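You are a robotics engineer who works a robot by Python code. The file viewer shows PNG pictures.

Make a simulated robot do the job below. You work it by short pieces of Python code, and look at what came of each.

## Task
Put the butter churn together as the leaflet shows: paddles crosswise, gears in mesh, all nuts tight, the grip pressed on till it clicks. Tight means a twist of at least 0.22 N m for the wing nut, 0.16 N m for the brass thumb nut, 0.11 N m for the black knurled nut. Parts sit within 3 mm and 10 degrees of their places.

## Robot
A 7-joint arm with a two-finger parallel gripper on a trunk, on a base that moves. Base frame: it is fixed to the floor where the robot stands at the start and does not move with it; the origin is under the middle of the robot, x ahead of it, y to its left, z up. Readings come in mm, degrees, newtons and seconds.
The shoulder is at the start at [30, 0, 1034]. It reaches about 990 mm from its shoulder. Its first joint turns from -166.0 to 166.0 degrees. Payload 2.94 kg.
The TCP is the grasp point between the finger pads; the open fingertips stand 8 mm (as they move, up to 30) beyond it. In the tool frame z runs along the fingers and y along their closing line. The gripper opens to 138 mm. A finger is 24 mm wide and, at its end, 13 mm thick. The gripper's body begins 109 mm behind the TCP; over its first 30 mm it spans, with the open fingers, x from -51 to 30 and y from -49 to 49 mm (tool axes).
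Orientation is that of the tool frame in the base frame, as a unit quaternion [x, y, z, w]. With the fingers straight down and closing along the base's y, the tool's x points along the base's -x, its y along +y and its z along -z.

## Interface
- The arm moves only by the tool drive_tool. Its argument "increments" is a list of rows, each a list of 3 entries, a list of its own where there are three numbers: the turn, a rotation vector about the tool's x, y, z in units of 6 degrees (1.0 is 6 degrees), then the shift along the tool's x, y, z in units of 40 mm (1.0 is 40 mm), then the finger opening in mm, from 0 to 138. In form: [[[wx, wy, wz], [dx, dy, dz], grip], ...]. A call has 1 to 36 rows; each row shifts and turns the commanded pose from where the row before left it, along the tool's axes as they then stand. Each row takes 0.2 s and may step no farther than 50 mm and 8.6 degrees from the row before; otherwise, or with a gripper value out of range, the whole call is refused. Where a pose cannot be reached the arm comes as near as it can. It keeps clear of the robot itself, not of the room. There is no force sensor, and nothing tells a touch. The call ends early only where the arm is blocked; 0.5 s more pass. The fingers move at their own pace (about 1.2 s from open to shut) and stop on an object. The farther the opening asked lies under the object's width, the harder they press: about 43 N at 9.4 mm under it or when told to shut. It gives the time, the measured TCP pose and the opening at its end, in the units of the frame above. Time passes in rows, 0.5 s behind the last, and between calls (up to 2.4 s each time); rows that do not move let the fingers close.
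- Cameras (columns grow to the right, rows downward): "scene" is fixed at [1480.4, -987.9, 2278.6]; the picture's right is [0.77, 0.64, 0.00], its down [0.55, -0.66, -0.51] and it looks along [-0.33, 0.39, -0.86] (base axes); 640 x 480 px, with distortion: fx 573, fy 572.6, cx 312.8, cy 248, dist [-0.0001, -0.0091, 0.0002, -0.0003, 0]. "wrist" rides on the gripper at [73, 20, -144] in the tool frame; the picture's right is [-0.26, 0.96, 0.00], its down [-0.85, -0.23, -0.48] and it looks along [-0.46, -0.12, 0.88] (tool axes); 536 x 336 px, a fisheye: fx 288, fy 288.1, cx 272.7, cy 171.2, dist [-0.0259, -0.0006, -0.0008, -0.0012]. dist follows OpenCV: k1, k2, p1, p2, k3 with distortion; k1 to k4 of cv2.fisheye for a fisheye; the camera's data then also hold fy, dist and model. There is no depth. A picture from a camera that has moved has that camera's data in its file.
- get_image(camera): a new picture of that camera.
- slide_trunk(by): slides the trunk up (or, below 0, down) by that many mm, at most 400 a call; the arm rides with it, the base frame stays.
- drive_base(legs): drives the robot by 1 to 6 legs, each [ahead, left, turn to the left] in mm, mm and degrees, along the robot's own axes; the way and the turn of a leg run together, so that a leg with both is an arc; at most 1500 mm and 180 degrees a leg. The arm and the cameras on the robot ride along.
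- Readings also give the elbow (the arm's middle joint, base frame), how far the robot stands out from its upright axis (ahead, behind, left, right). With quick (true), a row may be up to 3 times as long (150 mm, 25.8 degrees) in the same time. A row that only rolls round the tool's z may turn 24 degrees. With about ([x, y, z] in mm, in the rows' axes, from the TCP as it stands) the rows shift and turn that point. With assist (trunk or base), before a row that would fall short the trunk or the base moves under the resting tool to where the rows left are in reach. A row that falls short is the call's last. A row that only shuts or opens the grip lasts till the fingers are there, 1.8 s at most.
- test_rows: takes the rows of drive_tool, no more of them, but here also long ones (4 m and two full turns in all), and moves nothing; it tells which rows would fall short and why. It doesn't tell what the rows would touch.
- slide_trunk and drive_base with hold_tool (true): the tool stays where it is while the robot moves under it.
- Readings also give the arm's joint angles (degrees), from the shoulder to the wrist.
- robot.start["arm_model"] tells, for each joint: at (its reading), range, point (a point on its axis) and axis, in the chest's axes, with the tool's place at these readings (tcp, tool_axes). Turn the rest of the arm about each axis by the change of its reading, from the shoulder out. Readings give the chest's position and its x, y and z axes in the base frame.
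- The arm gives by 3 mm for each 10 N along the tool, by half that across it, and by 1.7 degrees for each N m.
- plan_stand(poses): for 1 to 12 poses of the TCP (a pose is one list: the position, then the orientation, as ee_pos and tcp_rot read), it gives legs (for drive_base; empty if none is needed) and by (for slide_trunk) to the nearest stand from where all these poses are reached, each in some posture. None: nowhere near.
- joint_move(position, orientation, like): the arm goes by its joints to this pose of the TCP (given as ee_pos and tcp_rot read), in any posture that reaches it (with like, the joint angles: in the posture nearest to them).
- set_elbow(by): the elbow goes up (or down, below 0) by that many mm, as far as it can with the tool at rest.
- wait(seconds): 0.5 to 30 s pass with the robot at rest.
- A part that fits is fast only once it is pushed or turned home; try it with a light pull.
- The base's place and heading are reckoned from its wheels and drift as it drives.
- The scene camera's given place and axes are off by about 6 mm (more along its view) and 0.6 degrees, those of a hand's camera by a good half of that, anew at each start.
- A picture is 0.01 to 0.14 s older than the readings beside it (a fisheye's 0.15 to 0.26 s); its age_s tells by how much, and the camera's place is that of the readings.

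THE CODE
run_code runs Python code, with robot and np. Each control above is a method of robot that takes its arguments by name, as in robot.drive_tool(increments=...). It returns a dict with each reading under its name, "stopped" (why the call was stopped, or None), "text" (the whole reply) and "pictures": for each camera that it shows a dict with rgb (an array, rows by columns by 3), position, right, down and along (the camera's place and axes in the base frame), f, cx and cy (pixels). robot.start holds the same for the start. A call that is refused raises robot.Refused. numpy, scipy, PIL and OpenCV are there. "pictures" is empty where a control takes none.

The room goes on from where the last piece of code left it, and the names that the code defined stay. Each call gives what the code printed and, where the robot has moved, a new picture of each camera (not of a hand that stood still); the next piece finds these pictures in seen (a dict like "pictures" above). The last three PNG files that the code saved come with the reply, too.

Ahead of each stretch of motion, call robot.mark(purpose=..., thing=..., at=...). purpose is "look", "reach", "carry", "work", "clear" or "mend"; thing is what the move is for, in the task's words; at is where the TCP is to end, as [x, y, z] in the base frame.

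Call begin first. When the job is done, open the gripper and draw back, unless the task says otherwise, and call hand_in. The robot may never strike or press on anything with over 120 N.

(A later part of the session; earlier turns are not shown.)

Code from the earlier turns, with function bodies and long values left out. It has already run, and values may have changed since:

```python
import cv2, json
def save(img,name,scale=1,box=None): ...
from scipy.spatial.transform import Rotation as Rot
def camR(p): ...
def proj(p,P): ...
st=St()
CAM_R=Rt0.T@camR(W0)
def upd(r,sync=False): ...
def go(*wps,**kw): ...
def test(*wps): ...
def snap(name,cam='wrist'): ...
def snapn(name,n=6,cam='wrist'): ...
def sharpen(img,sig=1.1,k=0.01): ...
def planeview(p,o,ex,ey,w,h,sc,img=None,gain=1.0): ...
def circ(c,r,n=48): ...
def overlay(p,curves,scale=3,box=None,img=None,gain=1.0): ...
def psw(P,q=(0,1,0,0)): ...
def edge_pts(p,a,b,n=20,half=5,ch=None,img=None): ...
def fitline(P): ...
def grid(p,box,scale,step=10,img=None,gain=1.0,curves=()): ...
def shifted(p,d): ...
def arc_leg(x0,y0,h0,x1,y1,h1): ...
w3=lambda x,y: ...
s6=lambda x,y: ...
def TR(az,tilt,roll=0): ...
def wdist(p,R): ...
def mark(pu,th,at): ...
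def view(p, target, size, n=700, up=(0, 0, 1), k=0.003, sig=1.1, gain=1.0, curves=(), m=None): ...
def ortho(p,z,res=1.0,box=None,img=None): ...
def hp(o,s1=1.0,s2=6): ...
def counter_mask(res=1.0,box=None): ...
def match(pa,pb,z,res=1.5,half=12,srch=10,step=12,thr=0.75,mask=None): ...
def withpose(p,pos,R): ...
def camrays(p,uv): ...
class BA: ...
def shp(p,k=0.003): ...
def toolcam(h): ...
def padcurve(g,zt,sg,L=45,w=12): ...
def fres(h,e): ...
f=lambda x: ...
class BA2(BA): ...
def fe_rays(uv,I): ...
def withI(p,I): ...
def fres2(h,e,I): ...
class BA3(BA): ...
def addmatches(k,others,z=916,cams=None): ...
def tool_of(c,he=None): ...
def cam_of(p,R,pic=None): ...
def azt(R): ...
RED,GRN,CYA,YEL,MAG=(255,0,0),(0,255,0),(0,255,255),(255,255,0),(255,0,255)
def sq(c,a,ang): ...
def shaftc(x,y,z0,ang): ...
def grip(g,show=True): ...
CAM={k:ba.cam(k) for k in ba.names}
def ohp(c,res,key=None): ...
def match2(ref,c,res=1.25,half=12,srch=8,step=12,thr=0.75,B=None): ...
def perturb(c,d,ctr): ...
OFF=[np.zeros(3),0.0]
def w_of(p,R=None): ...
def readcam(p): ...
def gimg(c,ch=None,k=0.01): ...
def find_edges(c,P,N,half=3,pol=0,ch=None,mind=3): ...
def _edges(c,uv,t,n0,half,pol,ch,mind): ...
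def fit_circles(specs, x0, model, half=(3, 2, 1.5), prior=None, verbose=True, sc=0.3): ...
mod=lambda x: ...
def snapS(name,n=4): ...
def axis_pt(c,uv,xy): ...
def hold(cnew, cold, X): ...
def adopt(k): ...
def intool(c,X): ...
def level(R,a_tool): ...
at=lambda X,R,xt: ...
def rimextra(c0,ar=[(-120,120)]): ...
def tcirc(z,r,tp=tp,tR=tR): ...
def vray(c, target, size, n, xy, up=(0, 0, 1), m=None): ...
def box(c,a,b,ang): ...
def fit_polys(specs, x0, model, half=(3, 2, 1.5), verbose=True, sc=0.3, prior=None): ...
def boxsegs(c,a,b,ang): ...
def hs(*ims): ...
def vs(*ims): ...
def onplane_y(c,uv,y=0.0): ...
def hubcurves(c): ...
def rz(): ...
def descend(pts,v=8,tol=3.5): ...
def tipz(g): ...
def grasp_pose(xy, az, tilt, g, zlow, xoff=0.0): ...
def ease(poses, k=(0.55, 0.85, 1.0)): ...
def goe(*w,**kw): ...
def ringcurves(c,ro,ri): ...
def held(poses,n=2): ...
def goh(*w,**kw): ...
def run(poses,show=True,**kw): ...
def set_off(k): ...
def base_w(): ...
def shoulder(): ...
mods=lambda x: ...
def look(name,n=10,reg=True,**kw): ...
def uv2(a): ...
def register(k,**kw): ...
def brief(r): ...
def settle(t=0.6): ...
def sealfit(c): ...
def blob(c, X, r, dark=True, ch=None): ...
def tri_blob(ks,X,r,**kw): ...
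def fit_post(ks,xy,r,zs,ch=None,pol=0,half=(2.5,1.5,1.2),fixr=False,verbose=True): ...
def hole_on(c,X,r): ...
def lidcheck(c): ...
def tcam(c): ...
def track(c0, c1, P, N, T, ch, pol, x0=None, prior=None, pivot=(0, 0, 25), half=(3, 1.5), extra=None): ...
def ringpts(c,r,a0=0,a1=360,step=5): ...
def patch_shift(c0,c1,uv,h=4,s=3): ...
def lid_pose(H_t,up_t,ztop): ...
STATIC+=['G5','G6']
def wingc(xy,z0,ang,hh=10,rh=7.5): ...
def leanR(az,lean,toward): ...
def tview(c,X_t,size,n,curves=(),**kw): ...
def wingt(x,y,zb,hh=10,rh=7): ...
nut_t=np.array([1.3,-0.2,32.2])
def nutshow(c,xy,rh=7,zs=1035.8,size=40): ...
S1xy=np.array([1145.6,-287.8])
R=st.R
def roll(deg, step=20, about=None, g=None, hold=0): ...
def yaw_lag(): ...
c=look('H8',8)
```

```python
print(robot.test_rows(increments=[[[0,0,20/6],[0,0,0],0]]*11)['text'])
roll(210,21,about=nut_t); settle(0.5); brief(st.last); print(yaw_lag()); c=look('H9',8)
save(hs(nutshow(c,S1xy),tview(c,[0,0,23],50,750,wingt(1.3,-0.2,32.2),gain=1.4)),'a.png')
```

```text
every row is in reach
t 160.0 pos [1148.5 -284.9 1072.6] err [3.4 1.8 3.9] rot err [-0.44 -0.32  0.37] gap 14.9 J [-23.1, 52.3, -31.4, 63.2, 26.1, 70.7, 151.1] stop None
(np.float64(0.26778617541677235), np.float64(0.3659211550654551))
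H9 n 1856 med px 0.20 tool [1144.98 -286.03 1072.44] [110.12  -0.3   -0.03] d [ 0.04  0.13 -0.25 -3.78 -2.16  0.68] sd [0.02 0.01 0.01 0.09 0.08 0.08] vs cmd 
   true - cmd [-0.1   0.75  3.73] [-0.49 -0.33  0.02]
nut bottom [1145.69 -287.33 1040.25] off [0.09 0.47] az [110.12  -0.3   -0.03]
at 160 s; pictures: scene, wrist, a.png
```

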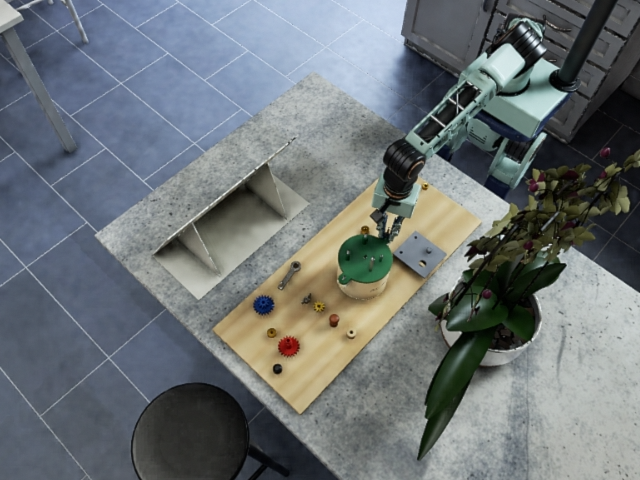

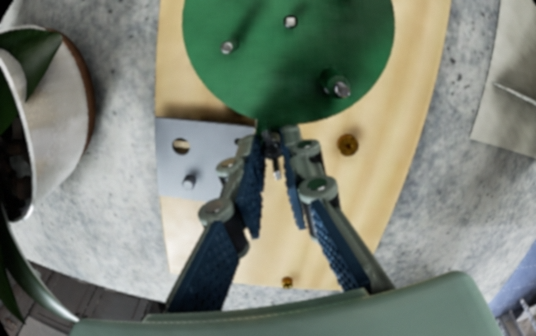

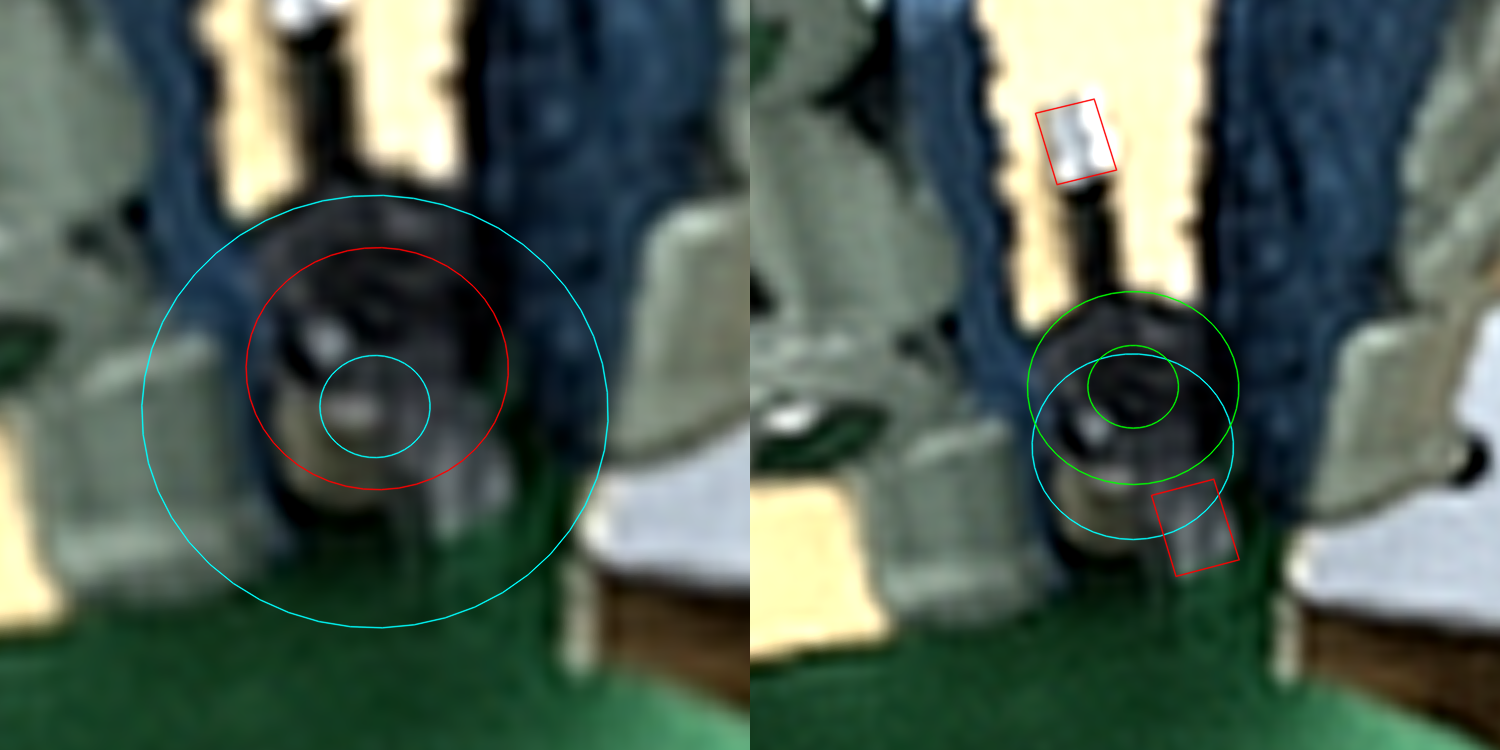

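```python
print(robot.test_rows(increments=[[[0,0,-24/6],[0,0,0],43]]*15)['text'])
adopt('H9'); st.p=st.p+[0.1,-0.75,-3.73]
Pn=at([1145.7,-287.4,1037.3],TR(110,0),nut_t); print(Pn-st.p)
run([(st.p+[0,0,2],st.R,0),(Pn,TR(110,0),43)],False); settle(0.5); c1=look('H10',10)
roll(-180,22.5,about=nut_t); settle(0.5); brief(st.last); c2=look('H11',10)
S1xy=np.array([1145.8,-287.4])
def wingc(xy,z0,ang,hh=10,rh=7.4):
    Z=Rot.from_euler('z',ang,degrees=True); o=np.array([*xy,z0]); out=[(circ(o,rh),CYA),(circ(o+[0,0,hh],rh),GRN),(circ(o+[0,0,hh],3.3),GRN)]
    for sg in(1,-1): out.append((box(o+Z.apply([sg*14.2,0,19]),5.5,3.6,ang),RED))
    return out
cv=wingc(S1xy,1040.2,110)+[(circ([*S1xy,1035.8],12.7),YEL)]
save(hs(*[view(c_,[*S1xy,1047],50,750,curves=cv,gain=1.4) for c_ in(c1,c2)]),'a.png')
```

```text
every row is in reach
[-0.01  0.53  0.79]
H10 n 1795 med px 0.20 tool [1145.56 -286.92 1069.53] [110.12   0.17   0.14] d [ 0.04  0.15 -0.27 -4.15 -1.95  1.23] sd [0.02 0.01 0.01 0.09 0.08 0.08] vs cmd 
   true - cmd [ 0.5  -0.67  0.03] [0.11 0.19 0.12]
t 164.1 pos [1148.6 -288.1 1070.3] err [2.3 0.4 0.8] rot err [ 0.38  0.15 -0.01] gap 42.8 J [-4.9, 50.1, 4.8, 61.3, -4.0, 69.2, -12.6] stop None
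H11 n 728 med px 0.18 tool [1146.2  -289.74 1070.79] [-70.18  -0.33   0.14] d [ 0.04 -0.15 -0.22 -3.46  0.34  0.43] sd [0.02 0.02 0.01 0.14 0.09 0.07] vs cmd 
   true - cmd [-0.13 -1.19  1.29] [ 0.36 -0.02 -0.18]
at 164 s; pictures: scene, wrist, a.png
```

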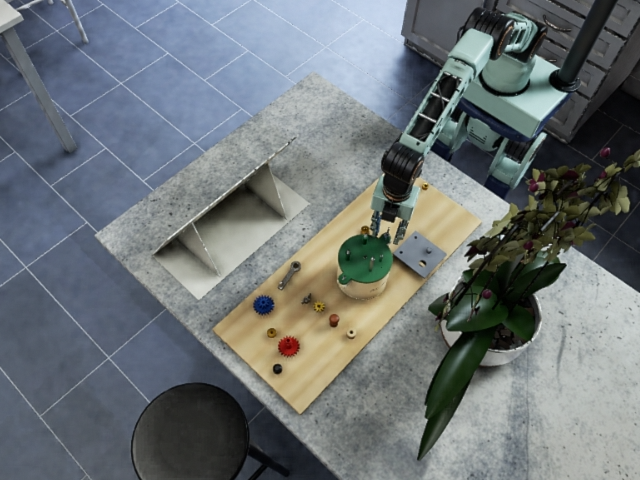

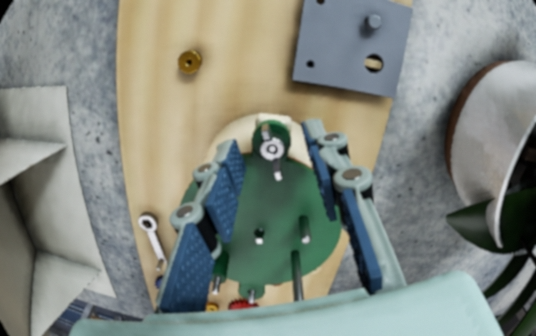

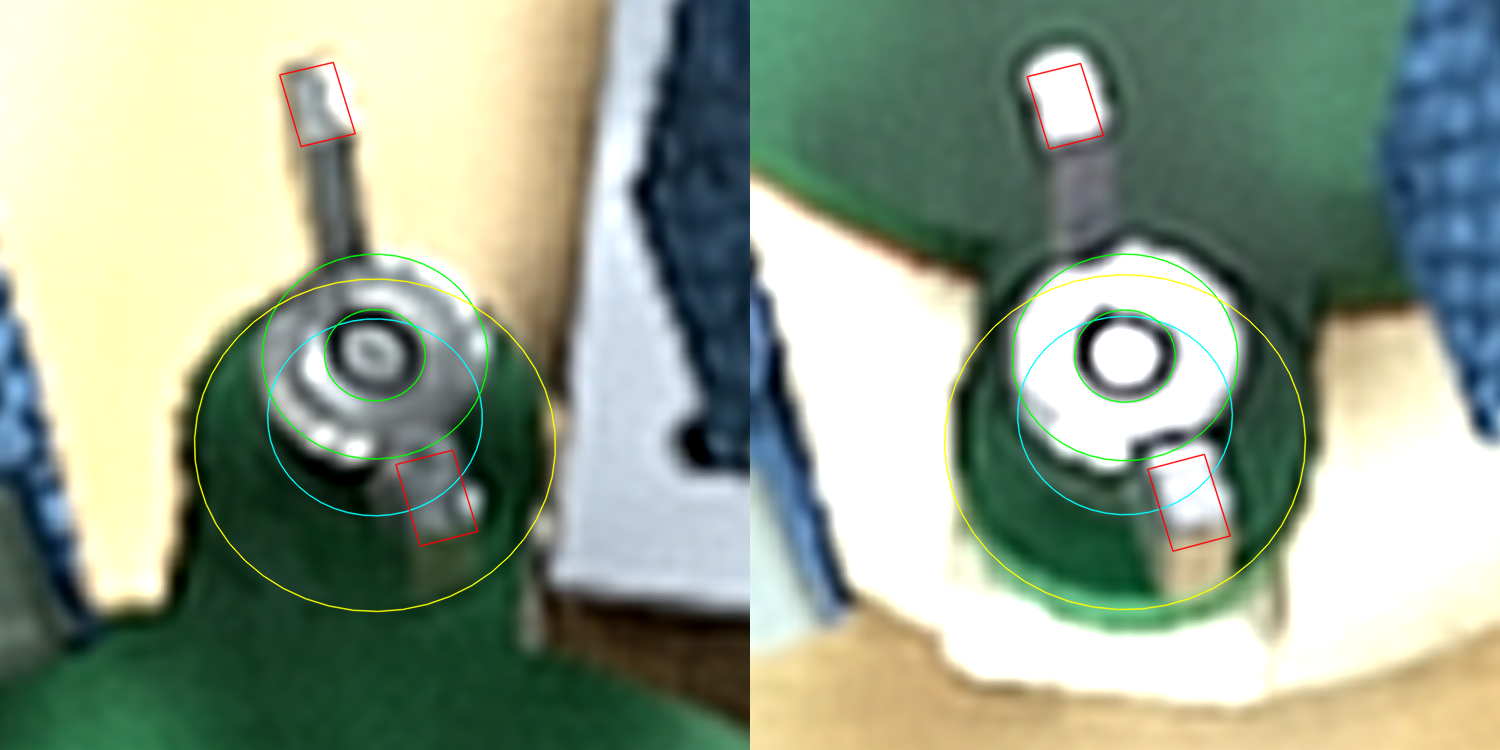

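```python
roll(-180,22.5,about=nut_t,hold=0); brief(st.last); print(yaw_lag())
run([(st.p,st.R,0)],False); settle(0.5); print('gripped',st.gap,yaw_lag()); c=look('H12',6)
for i in range(3):
    roll(120,20,about=nut_t); l=yaw_lag(); print(i,np.round(l,2),'gap',st.gap,'z',w_of(st.mp)[2],st.last['joint angles'])
    if l[1]>0.9 or st.gap>16: break
settle(0.5); c=look('H13',8)
save(hs(tview(CAM['H12'],[0,0,23],50,750,wingt(1.3,-0.2,29.3),gain=1.4),tview(c,[0,0,23],50,750,wingt(1.3,-0.2,29.3),gain=1.4)),'a.png')
```

```text
t 166.4 pos [1148.1 -285.3 1069.2] err [ 3.   0.9 -0.3] rot err [0.26 0.38 0.15] gap 42.8 J [17.3, 59.9, 53.8, 62.4, -45.9, 77.7, -172.3] stop None
(np.float64(0.18485745641411439), np.float64(0.15391685790321902))
gripped 14.8 (np.float64(0.170072491176129), np.float64(0.15391685790321902))
H12 n 1926 med px 0.20 tool [1144.98 -286.88 1069.83] [109.86   0.42   0.25] d [ 0.12  0.2  -0.31 -2.08 -1.87  0.37] sd [0.02 0.01 0.01 0.09 0.08 0.08] vs cmd 
   true - cmd [-0.09 -0.64  0.33] [ 0.31  0.38 -0.14]
0 [-0.   -0.13] gap 14.8 z 1067.4 [8.9, 53.5, 32.7, 62.2, -27.1, 71.6, -60.6]
1 [0.11 0.12] gap 14.8 z 1068.2 [-2.2, 50.2, 9.6, 61.8, -7.7, 69.0, 49.2]
2 [0.39 0.31] gap 14.8 z 1069.6 [-15.6, 50.3, -16.2, 62.6, 13.4, 68.9, 157.8]
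H13 n 1855 med px 0.20 tool [1145.13 -286.84 1068.91] [109.91   0.19  -0.09] d [ 0.03  0.06 -0.36 -3.34 -2.62  0.68] sd [0.02 0.01 0.01 0.09 0.08 0.08] vs cmd 
   true - cmd [ 0.07 -0.59 -0.59] [ 0.21 -0.02 -0.09]
at 173 s; pictures: scene, wrist, a.png
```

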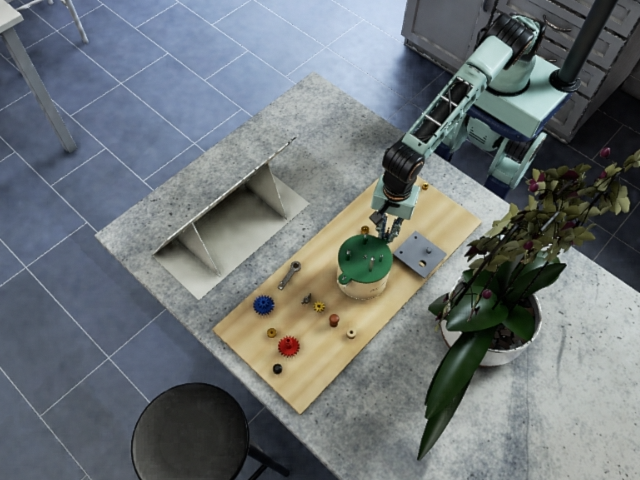

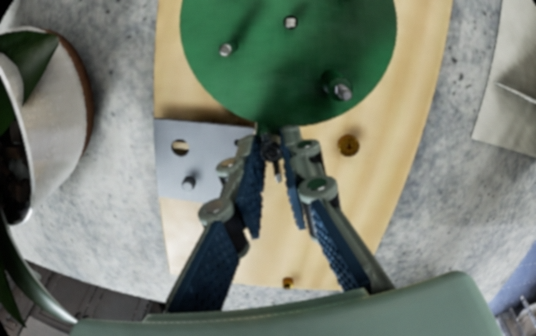

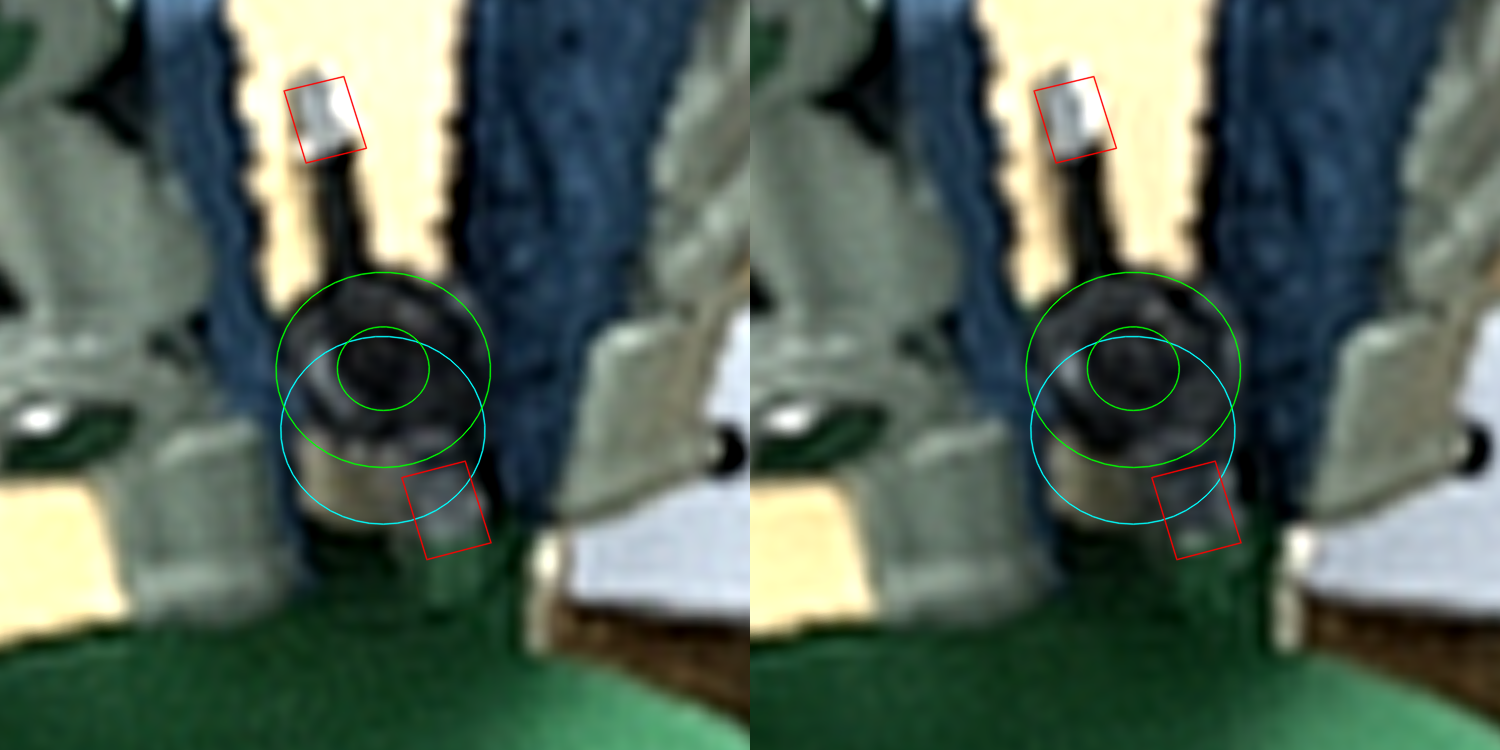

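```python
def stroke(total,chunks,thr=0.9,gmax=16.0,about=None):
    done=0
    for d in chunks:
        roll(d,24,about=about); done+=d; l=yaw_lag(); print(' turned',done,'lag',np.round(l,2),'gap',st.gap,'z %.1f'%w_of(st.mp)[2],'j7',st.last['joint angles'][6])
        if l[1]>thr or st.gap>gmax: return done,True
    return done,False
def rewind(deg,gopen,about,dz=0.0):
    run([(st.p+[0,0,dz],st.R,gopen)] if dz==0 else [(st.p,st.R,gopen),(st.p+[0,0,dz],st.R,gopen)],False)
    roll(-deg,24,about=about); run([(st.p,st.R,0)],False); print('regrip gap',st.gap,'lag',np.round(yaw_lag(),2))
rewind(360,43,nut_t); d,hit=stroke(375,[216,159],about=nut_t)
if not hit:
    rewind(360,43,nut_t); d,hit=stroke(360,[120,120,120],about=nut_t)
settle(0.5); c=look('H14',8)
save(tview(c,[0,0,23],50,750,wingt(1.3,-0.2,31.3),gain=1.4),'a.png')
```

```text
regrip gap 15.2 lag [0.38 0.31]
 turned 216 lag [-0.01 -0.06] gap 14.8 z 1069.6 j7 27.0
 turned 375 lag [ 0.18 -0.09] gap 14.8 z 1069.4 j7 172.0
regrip gap 14.8 lag [0.23 0.08]
 turned 120 lag [-0. -0.] gap 14.8 z 1069.3 j7 -47.1
 turned 240 lag [-0.02 -0.04] gap 14.8 z 1070.1 j7 63.0
 turned 360 lag [ 0.18 -0.  ] gap 14.8 z 1068.8 j7 171.5
H14 n 1971 med px 0.18 tool [1145.44 -286.61 1068.78] [94.82  0.25 -0.2 ] d [ 0.08  0.12 -0.41 -3.28 -2.12  0.16] sd [0.01 0.01 0.01 0.08 0.06 0.05] vs cmd 
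   true - cmd [ 0.05 -0.49 -0.72] [ 0.26 -0.18 -0.18]
at 192 s; pictures: scene, wrist, a.png
```

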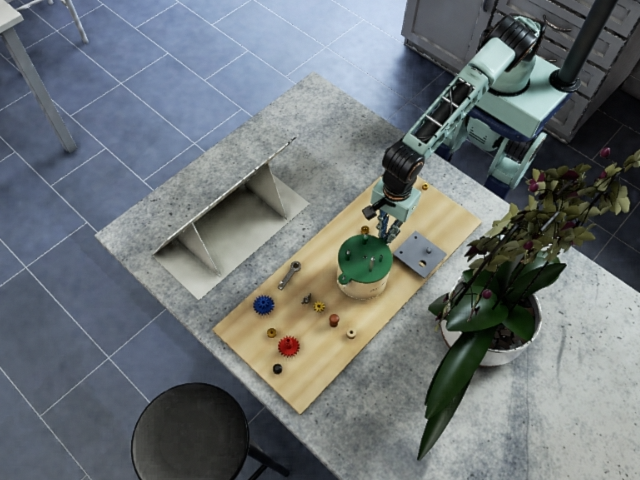

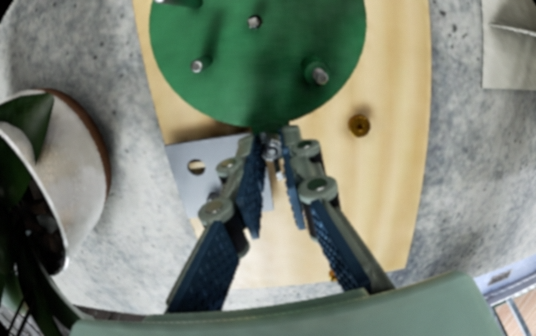

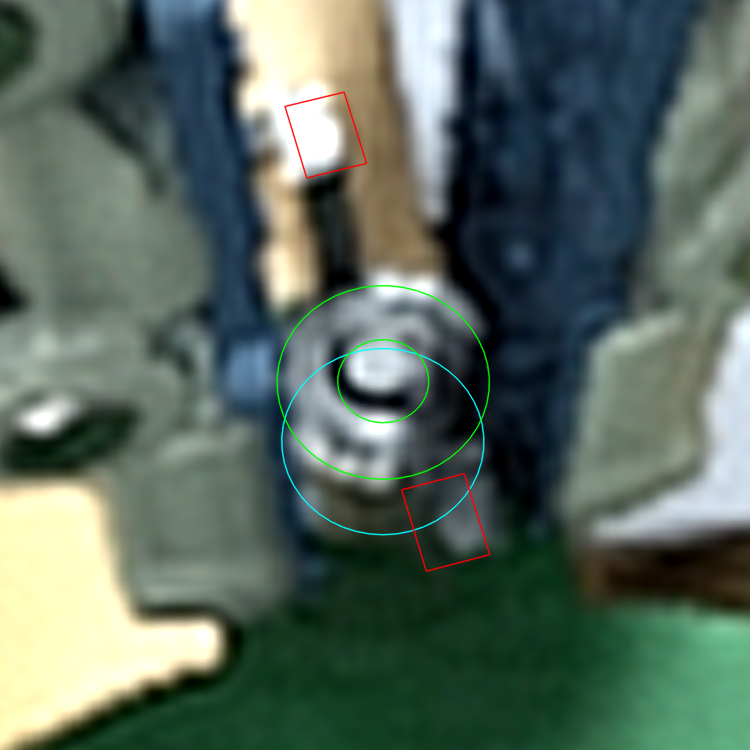

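```python
TOT=1425
for k in range(2):
    rewind(360,43,nut_t); d,hit=stroke(360,[72]*5,thr=0.35,about=nut_t); TOT+=d
    if hit: break
print(TOT)
settle(0.5); print(yaw_lag()); c=look('H15',8)
save(tview(c,[0,0,23],50,750,wingt(1.3,-0.2,32.3),gain=1.4),'a.png')
```

```text
regrip gap 14.5 lag [0.38 0.4 ]
 turned 72 lag [0.24 0.14] gap 14.1 z 1068.9 j7 -91.6
 turned 144 lag [0.19 0.04] gap 14.1 z 1070.0 j7 -25.1
 turned 216 lag [0.28 0.25] gap 14.1 z 1069.6 j7 40.1
 turned 288 lag [0.43 0.34] gap 14.1 z 1068.3 j7 106.4
 turned 360 lag [0.57 0.48] gap 14.4 z 1069.1 j7 171.6
1785
(np.float64(0.696166881896765), np.float64(0.6453636187554276))
H15 n 2000 med px 0.19 tool [1144.78 -288.32 1069.09] [95.35  0.14 -0.  ] d [ 0.09  0.12 -0.35 -3.28 -2.88  0.71] sd [0.01 0.01 0.01 0.08 0.06 0.05] vs cmd 
   true - cmd [-0.61 -2.2  -0.41] [0.14 0.01 0.35]
at 204 s; pictures: scene, wrist, a.png
```

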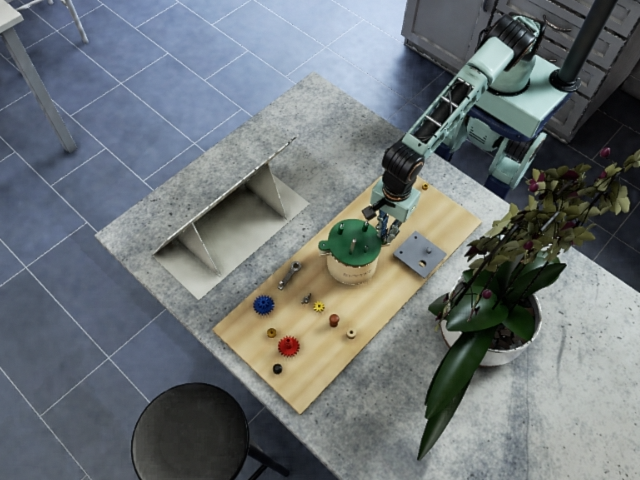

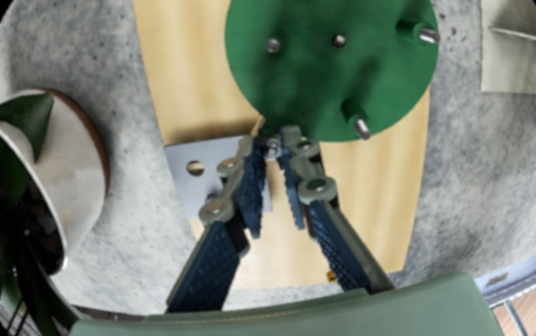

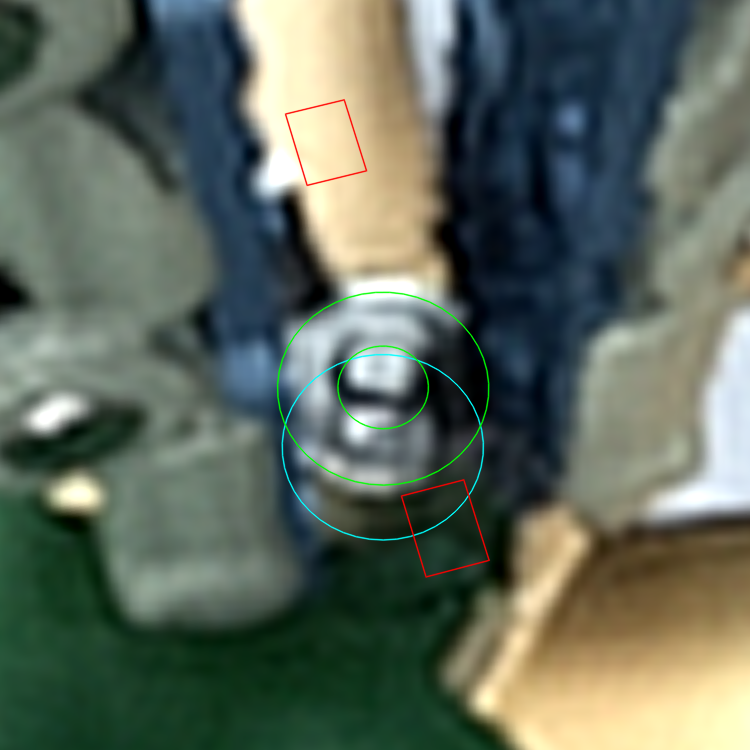

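```python
adopt('H15'); st.p=st.p+[0.6,2.2,0.4]; st.R=Rot.from_euler('z',-0.4,degrees=True)*st.R
mark('clear','wing nut',st.p+[0,0,60])
P0=st.p.copy()
run([(P0+[-0.3,-1.2,0],st.R,36)],False)
go(dict(p=P0+[0,0,30],v=15),dict(p=P0+[-4,25,75],R=TR(110,0),v=30),show=False); settle(0.5); c=look('H16',10); STATIC.append('H16')
S9=snapS('S10',4)
save(hs(planeview(c,[1090,-345,1035.8],[1,0,0],[0,-1,0],240,240,3.4,shp(c)),planeview(S9,[1090,-345,1035.8],[1,0,0],[0,-1,0],240,240,3.4)),'a.png')
```

```text
H16 n 2462 med px 0.17 tool [1140.69 -261.36 1143.33] [109.97  -0.15   0.25] d [-0.05  0.05 -0.39 -2.2  -1.52  0.65] sd [0.02 0.01 0.01 0.1  0.1  0.08] vs cmd 
   true - cmd [-0.69 -0.24 -1.16] [-0.23  0.19 -0.03]
at 207 s; pictures: scene, wrist, a.png
```

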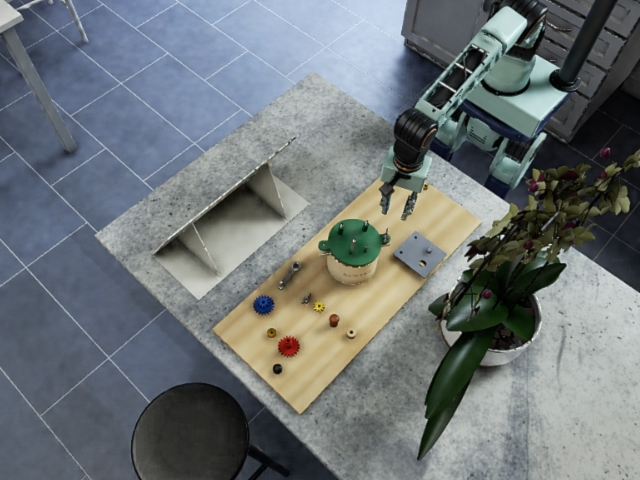

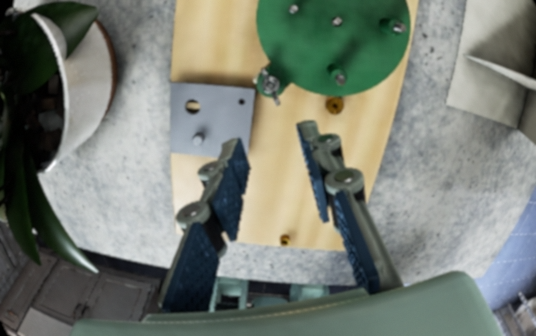

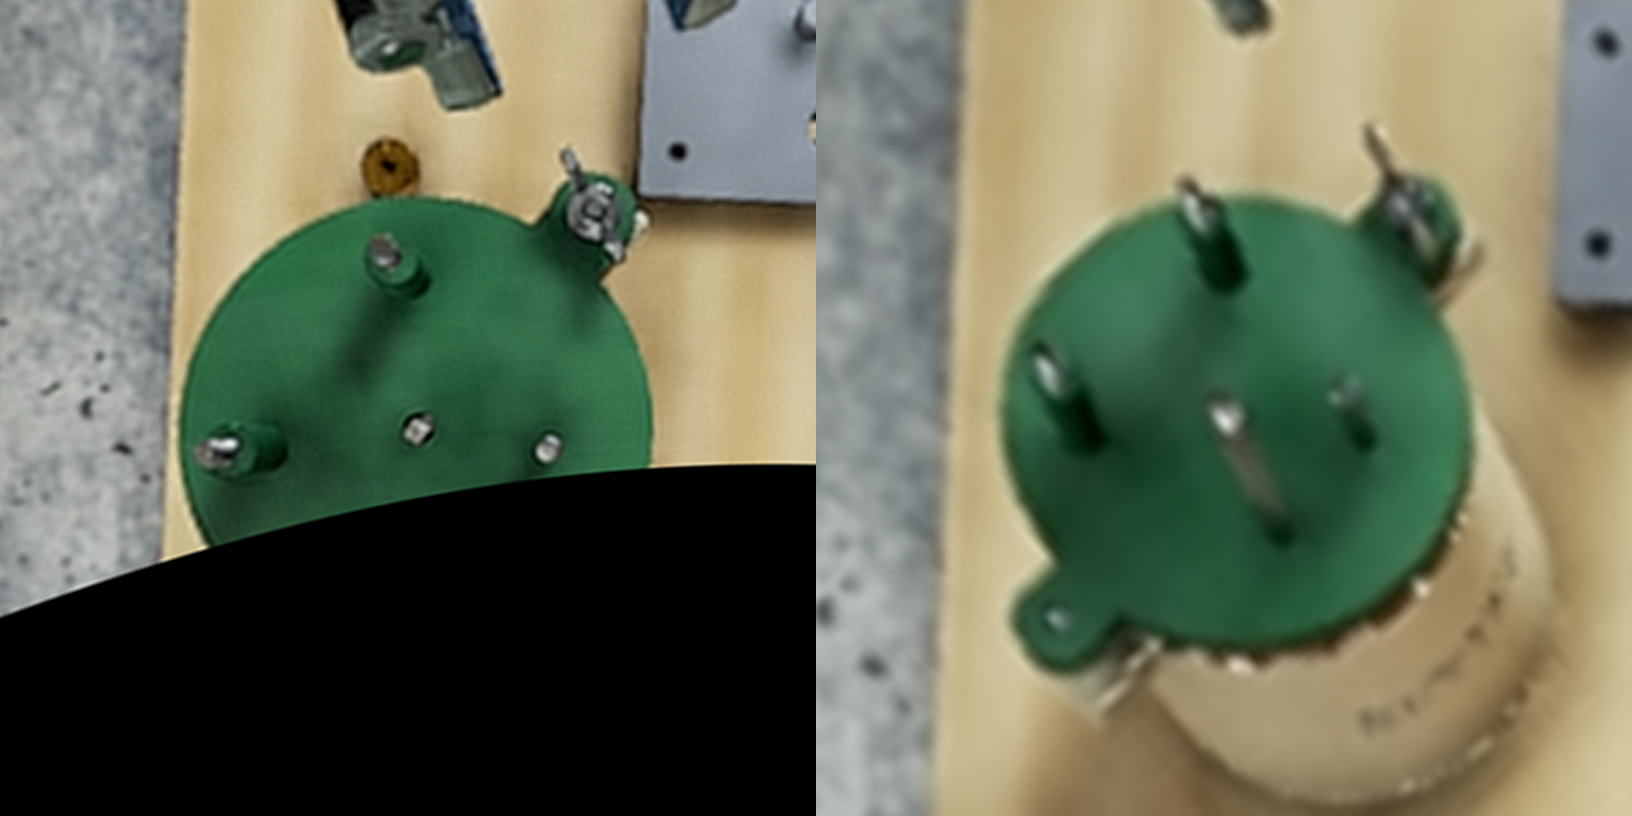

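```python
import inspect
save(CAM['S10']['rgb'],'a.png',2)
save(CAM['H16']['rgb'],'b.png',2)
save(CAM['H11']['rgb'],'c.png',2)
```

```text
at 207 s; pictures: a.png, b.png, c.png
```

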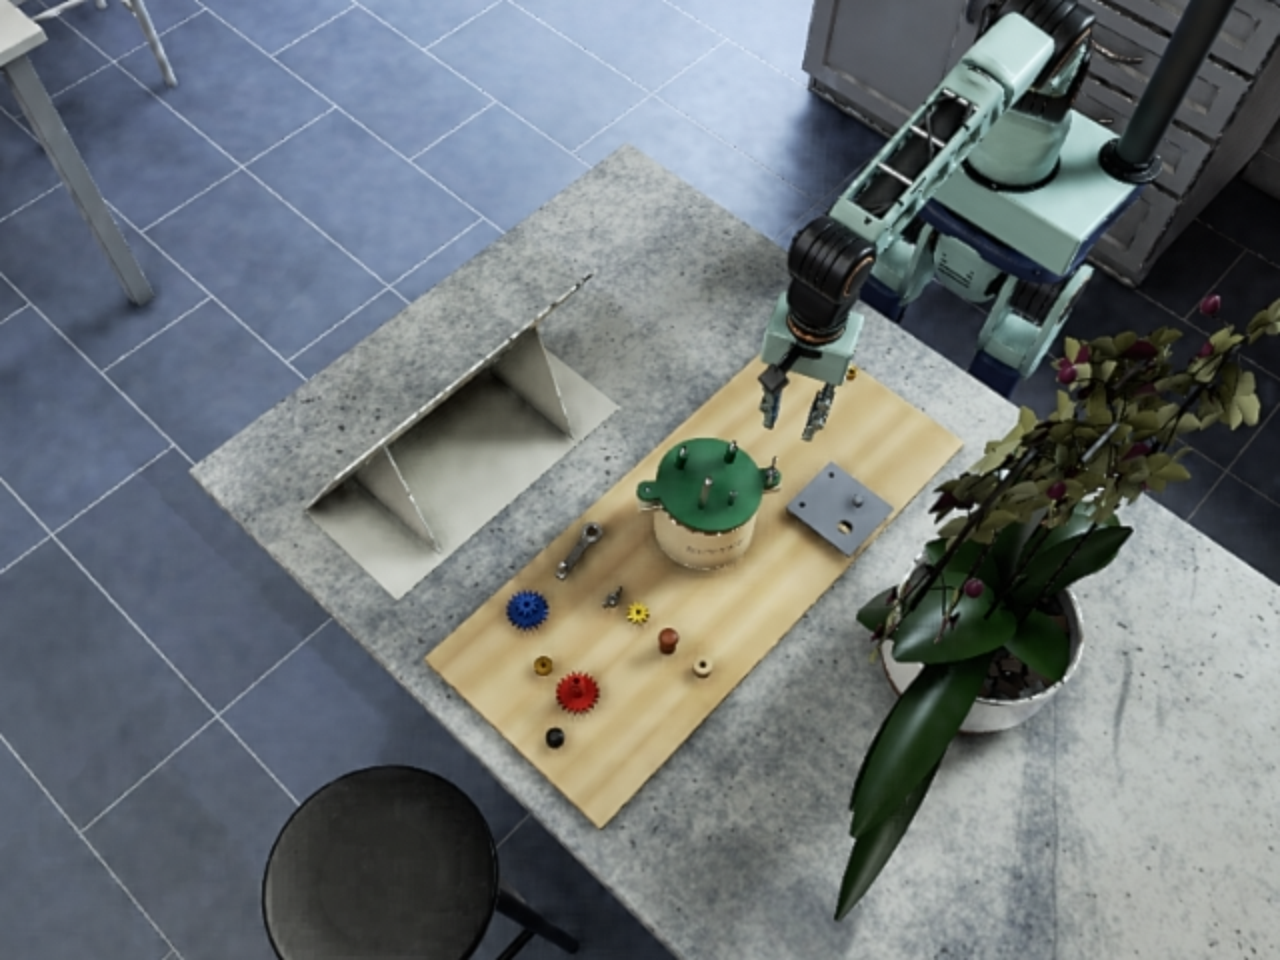

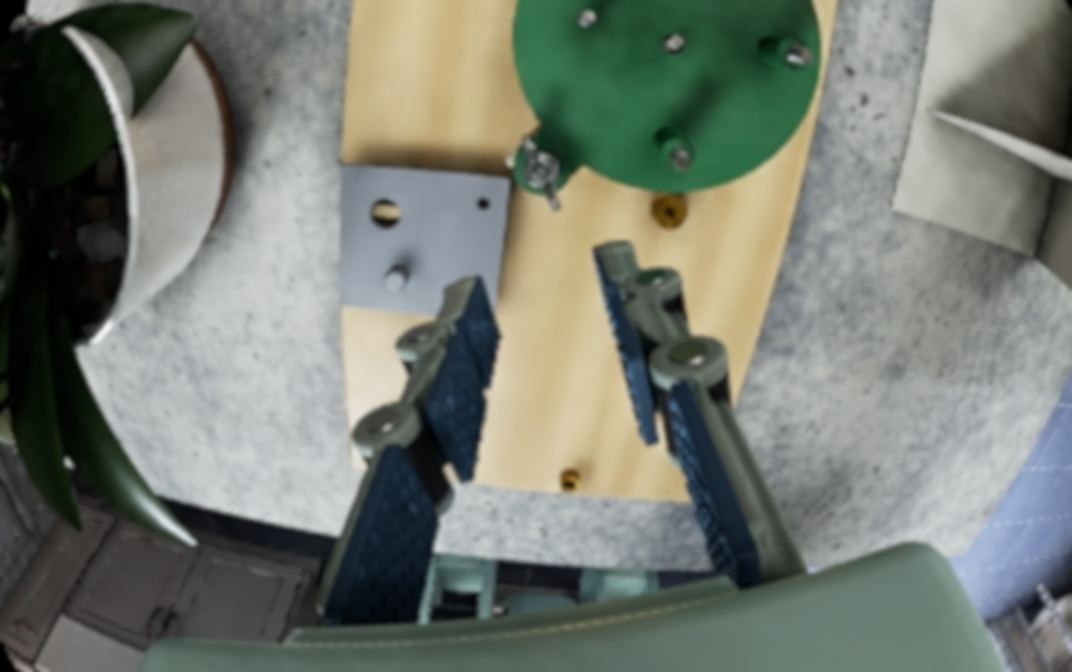

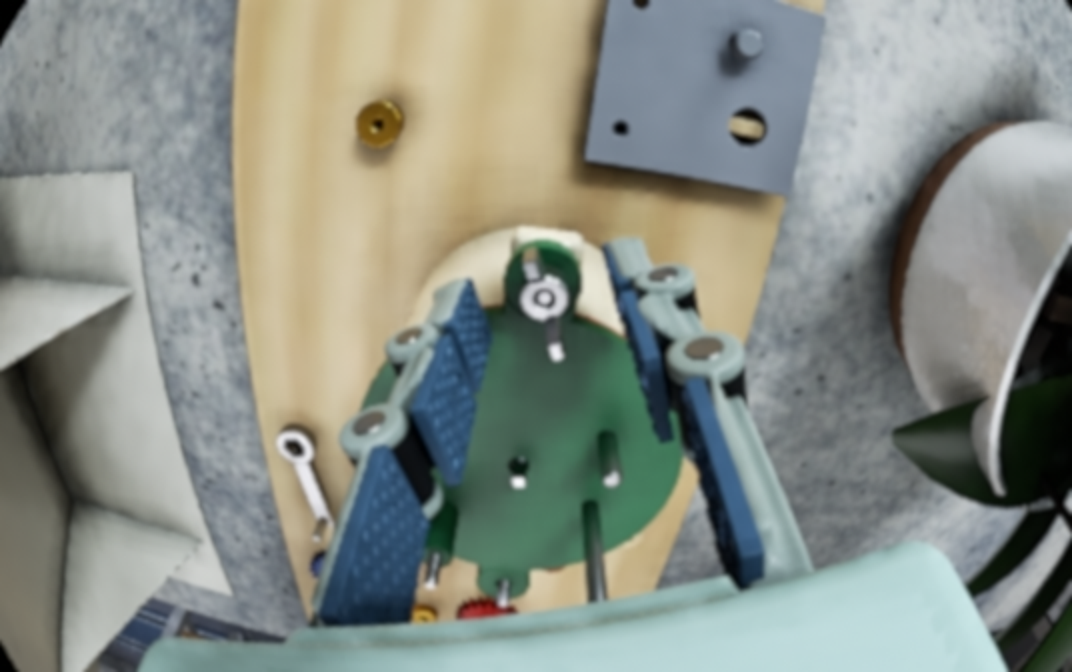

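```python
PL=np.array([1215,-210,932.]); SPC=np.array([1100,-18,935.])
def vis(X,mg=15):
    out=[]
    for k,c in CAM.items():
        try:
            d=np.array(X)-c['position']; D=np.linalg.norm(d)
            if d@c['along']<0.3*D: continue
            uv=proj(c,X)[0]; H,W=c['rgb'].shape[:2]
            if mg<uv[0]<W-mg and mg<uv[1]<H-mg: out.append((round(D),k,np.round(uv).tolist(),round(np.degrees(np.arcsin(-d[2]/D)))))
        except Exception as e: pass
    return sorted(out)
print(vis(PL)); print(vis(SPC))
def lab(im,t):
    im=im.copy(); cv2.putText(im,t,(5,18),0,0.6,(255,0,255),2); return im
ks=[v[1] for v in vis(PL)][:12]
ims=[lab(view(CAM[k],PL,190,380),k) for k in ks]
save(vs(hs(*ims[:4]),hs(*ims[4:8]),hs(*ims[8:12])),'a.png')
ks=[v[1] for v in vis(SPC)][:12]
ims=[lab(view(CAM[k],SPC,70,300),k) for k in ks]
save(vs(hs(*ims[:4]),hs(*ims[4:8]),hs(*ims[8:12])),'b.png')
```

```text
[(273, 'F2', [483.0, 177.0], 40), (273, 'G2', [168.0, 250.0], 41), (288, 'F1', [473.0, 166.0], 43), (294, 'H11', [350.0, 35.0], 75), (306, 'G1', [180.0, 220.0], 48), (306, 'H8', [369.0, 82.0], 69), (319, 'A8', [420.0, 116.0], 40), (320, 'A7', [420.0, 116.0], 40), (327, 'H10', [205.0, 165.0], 60), (327, 'H12', [204.0, 165.0], 60), (327, 'H13', [205.0, 165.0], 59), (329, 'B4', [419.0, 120.0], 41), (329, 'H9', [205.0, 164.0], 60), (330, 'H14', [225.0, 178.0], 58), (331, 'H15', [224.0, 180.0], 58), (336, 'H7', [246.0, 185.0], 58), (337, 'C4', [377.0, 193.0], 36), (338, 'H6', [246.0, 184.0], 58), (340, 'A6', [409.0, 102.0], 43), (345, 'H5', [247.0, 180.0], 59), (348, 'D2', [121.0, 234.0], 20), (361, 'D1', [123.0, 203.0], 27), (366, 'H4', [254.0, 175.0], 61), (367, 'B3', [397.0, 94.0], 48), (367, 'D4', [230.0, 189.0], 30), (374, 'A9', [395.0, 85.0], 48), (377, 'B5', [394.0, 94.0], 48), (384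, 'H16', [213.0, 123.0], 68), (386, 'C3', [359.0, 150.0], 45), (397, 'C5', [358.0, 147.0], 46), (397, 'C6', [358.0, 147.0], 46), (401, 'C7', [356.0, 145.0], 46), (402, 'D3', [232.0, 149.0], 38), (417, 'D61', [232.0, 139.0], 40), (417, 'D62', [232.0, 139.0], 40), (418, 'D5', [232.0, 138.0], 40), (418, 'D60', [232.0, 139.0], 40), (466, 'A2', [459.0, 130.0], 35), (514, 'A1', [324.0, 182.0], 43), (607, 'E1', [366.0, 156.0], 54), (626, 'B2', [463.0, 263.0], 13), (639, 'B1', [452.0, 241.0], 17), (754, 'A0', [124.0, 85.0], 41), (768, 'leaf1', [389.0, 201.0], 23), (837, 'fr0', [140.0, 119.0], 36), (862, 'over1', [375.0, 136.0], 35), (887, 'E0', [507.0, 167.0], 34), (1572, 'S', [419.0, 253.0], 59), (1572, 'S10', [419.0, 253.0], 59), (1572, 'S5', [419.0, 253.0], 59), (1572, 'S8', [419.0, 253.0], 59), (1572, 'S9', [419.0, 253.0], 59)]
[(227, 'F2', [227.0, 228.0], 49), (242, 'F1', [234.0, 211.0], 53), (268, 'G2', [414.0, 232.0], 41), (301, 'G1', [397.0, 204.0], 48), (388, 'F4', [32.0, 50.0], 43), (398, 'F3', [41.0, 48.0], 45), (405, 'G6', [31.0, 27.0], 44), (411, 'G5', [35.0, 28.0], 44), (420, 'G4', [43.0, 26.0], 46), (424, 'G3', [47.0, 26.0], 46), (439, 'B3', [519.0, 15.0], 38), (440, 'H7', [376.0, 257.0], 40), (442, 'H6', [376.0, 257.0], 40), (443, 'G7', [62.0, 23.0], 49), (443, 'H14', [334.0, 276.0], 39), (445, 'C4', [516.0, 158.0], 26), (445, 'H15', [332.0, 278.0], 39), (446, 'B5', [515.0, 18.0], 38), (446, 'H13', [287.0, 284.0], 39), (447, 'H10', [286.0, 284.0], 39), (447, 'H12', [287.0, 283.0], 39), (447, 'H5', [375.0, 252.0], 41), (447, 'H9', [287.0, 284.0], 39), (453, 'D2', [264.0, 263.0], 15), (460, 'H4', [382.0, 240.0], 43), (464, 'D1', [259.0, 240.0], 20), (478, 'H16', [284.0, 241.0], 48), (483, 'C3', [489.0, 125.0], 34), (493, 'C5', [485.0, 123.0], 35), (493, 'C6', [485.0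, 123.0], 35), (496, 'C7', [483.0, 121.0], 35), (510, 'E1', [289.0, 84.0], 74), (529, 'D4', [324.0, 227.0], 20), (554, 'D3', [321.0, 196.0], 26), (568, 'D5', [318.0, 188.0], 28), (568, 'D60', [318.0, 188.0], 28), (568, 'D61', [318.0, 188.0], 28), (568, 'D62', [318.0, 188.0], 28), (613, 'A1', [427.0, 182.0], 35), (721, 'E0', [487.0, 111.0], 43), (765, 'leaf1', [468.0, 177.0], 22), (793, 'A0', [196.0, 122.0], 38), (858, 'over1', [445.0, 113.0], 35), (896, 'fr0', [204.0, 149.0], 33), (995, 'W0', [436.0, 301.0], 27), (1694, 'S', [425.0, 186.0], 52), (1694, 'S10', [425.0, 186.0], 52), (1694, 'S5', [425.0, 186.0], 52), (1694, 'S8', [425.0, 186.0], 52), (1694, 'S9', [425.0, 186.0], 52)]
at 207 s; pictures: a.png, b.png
```

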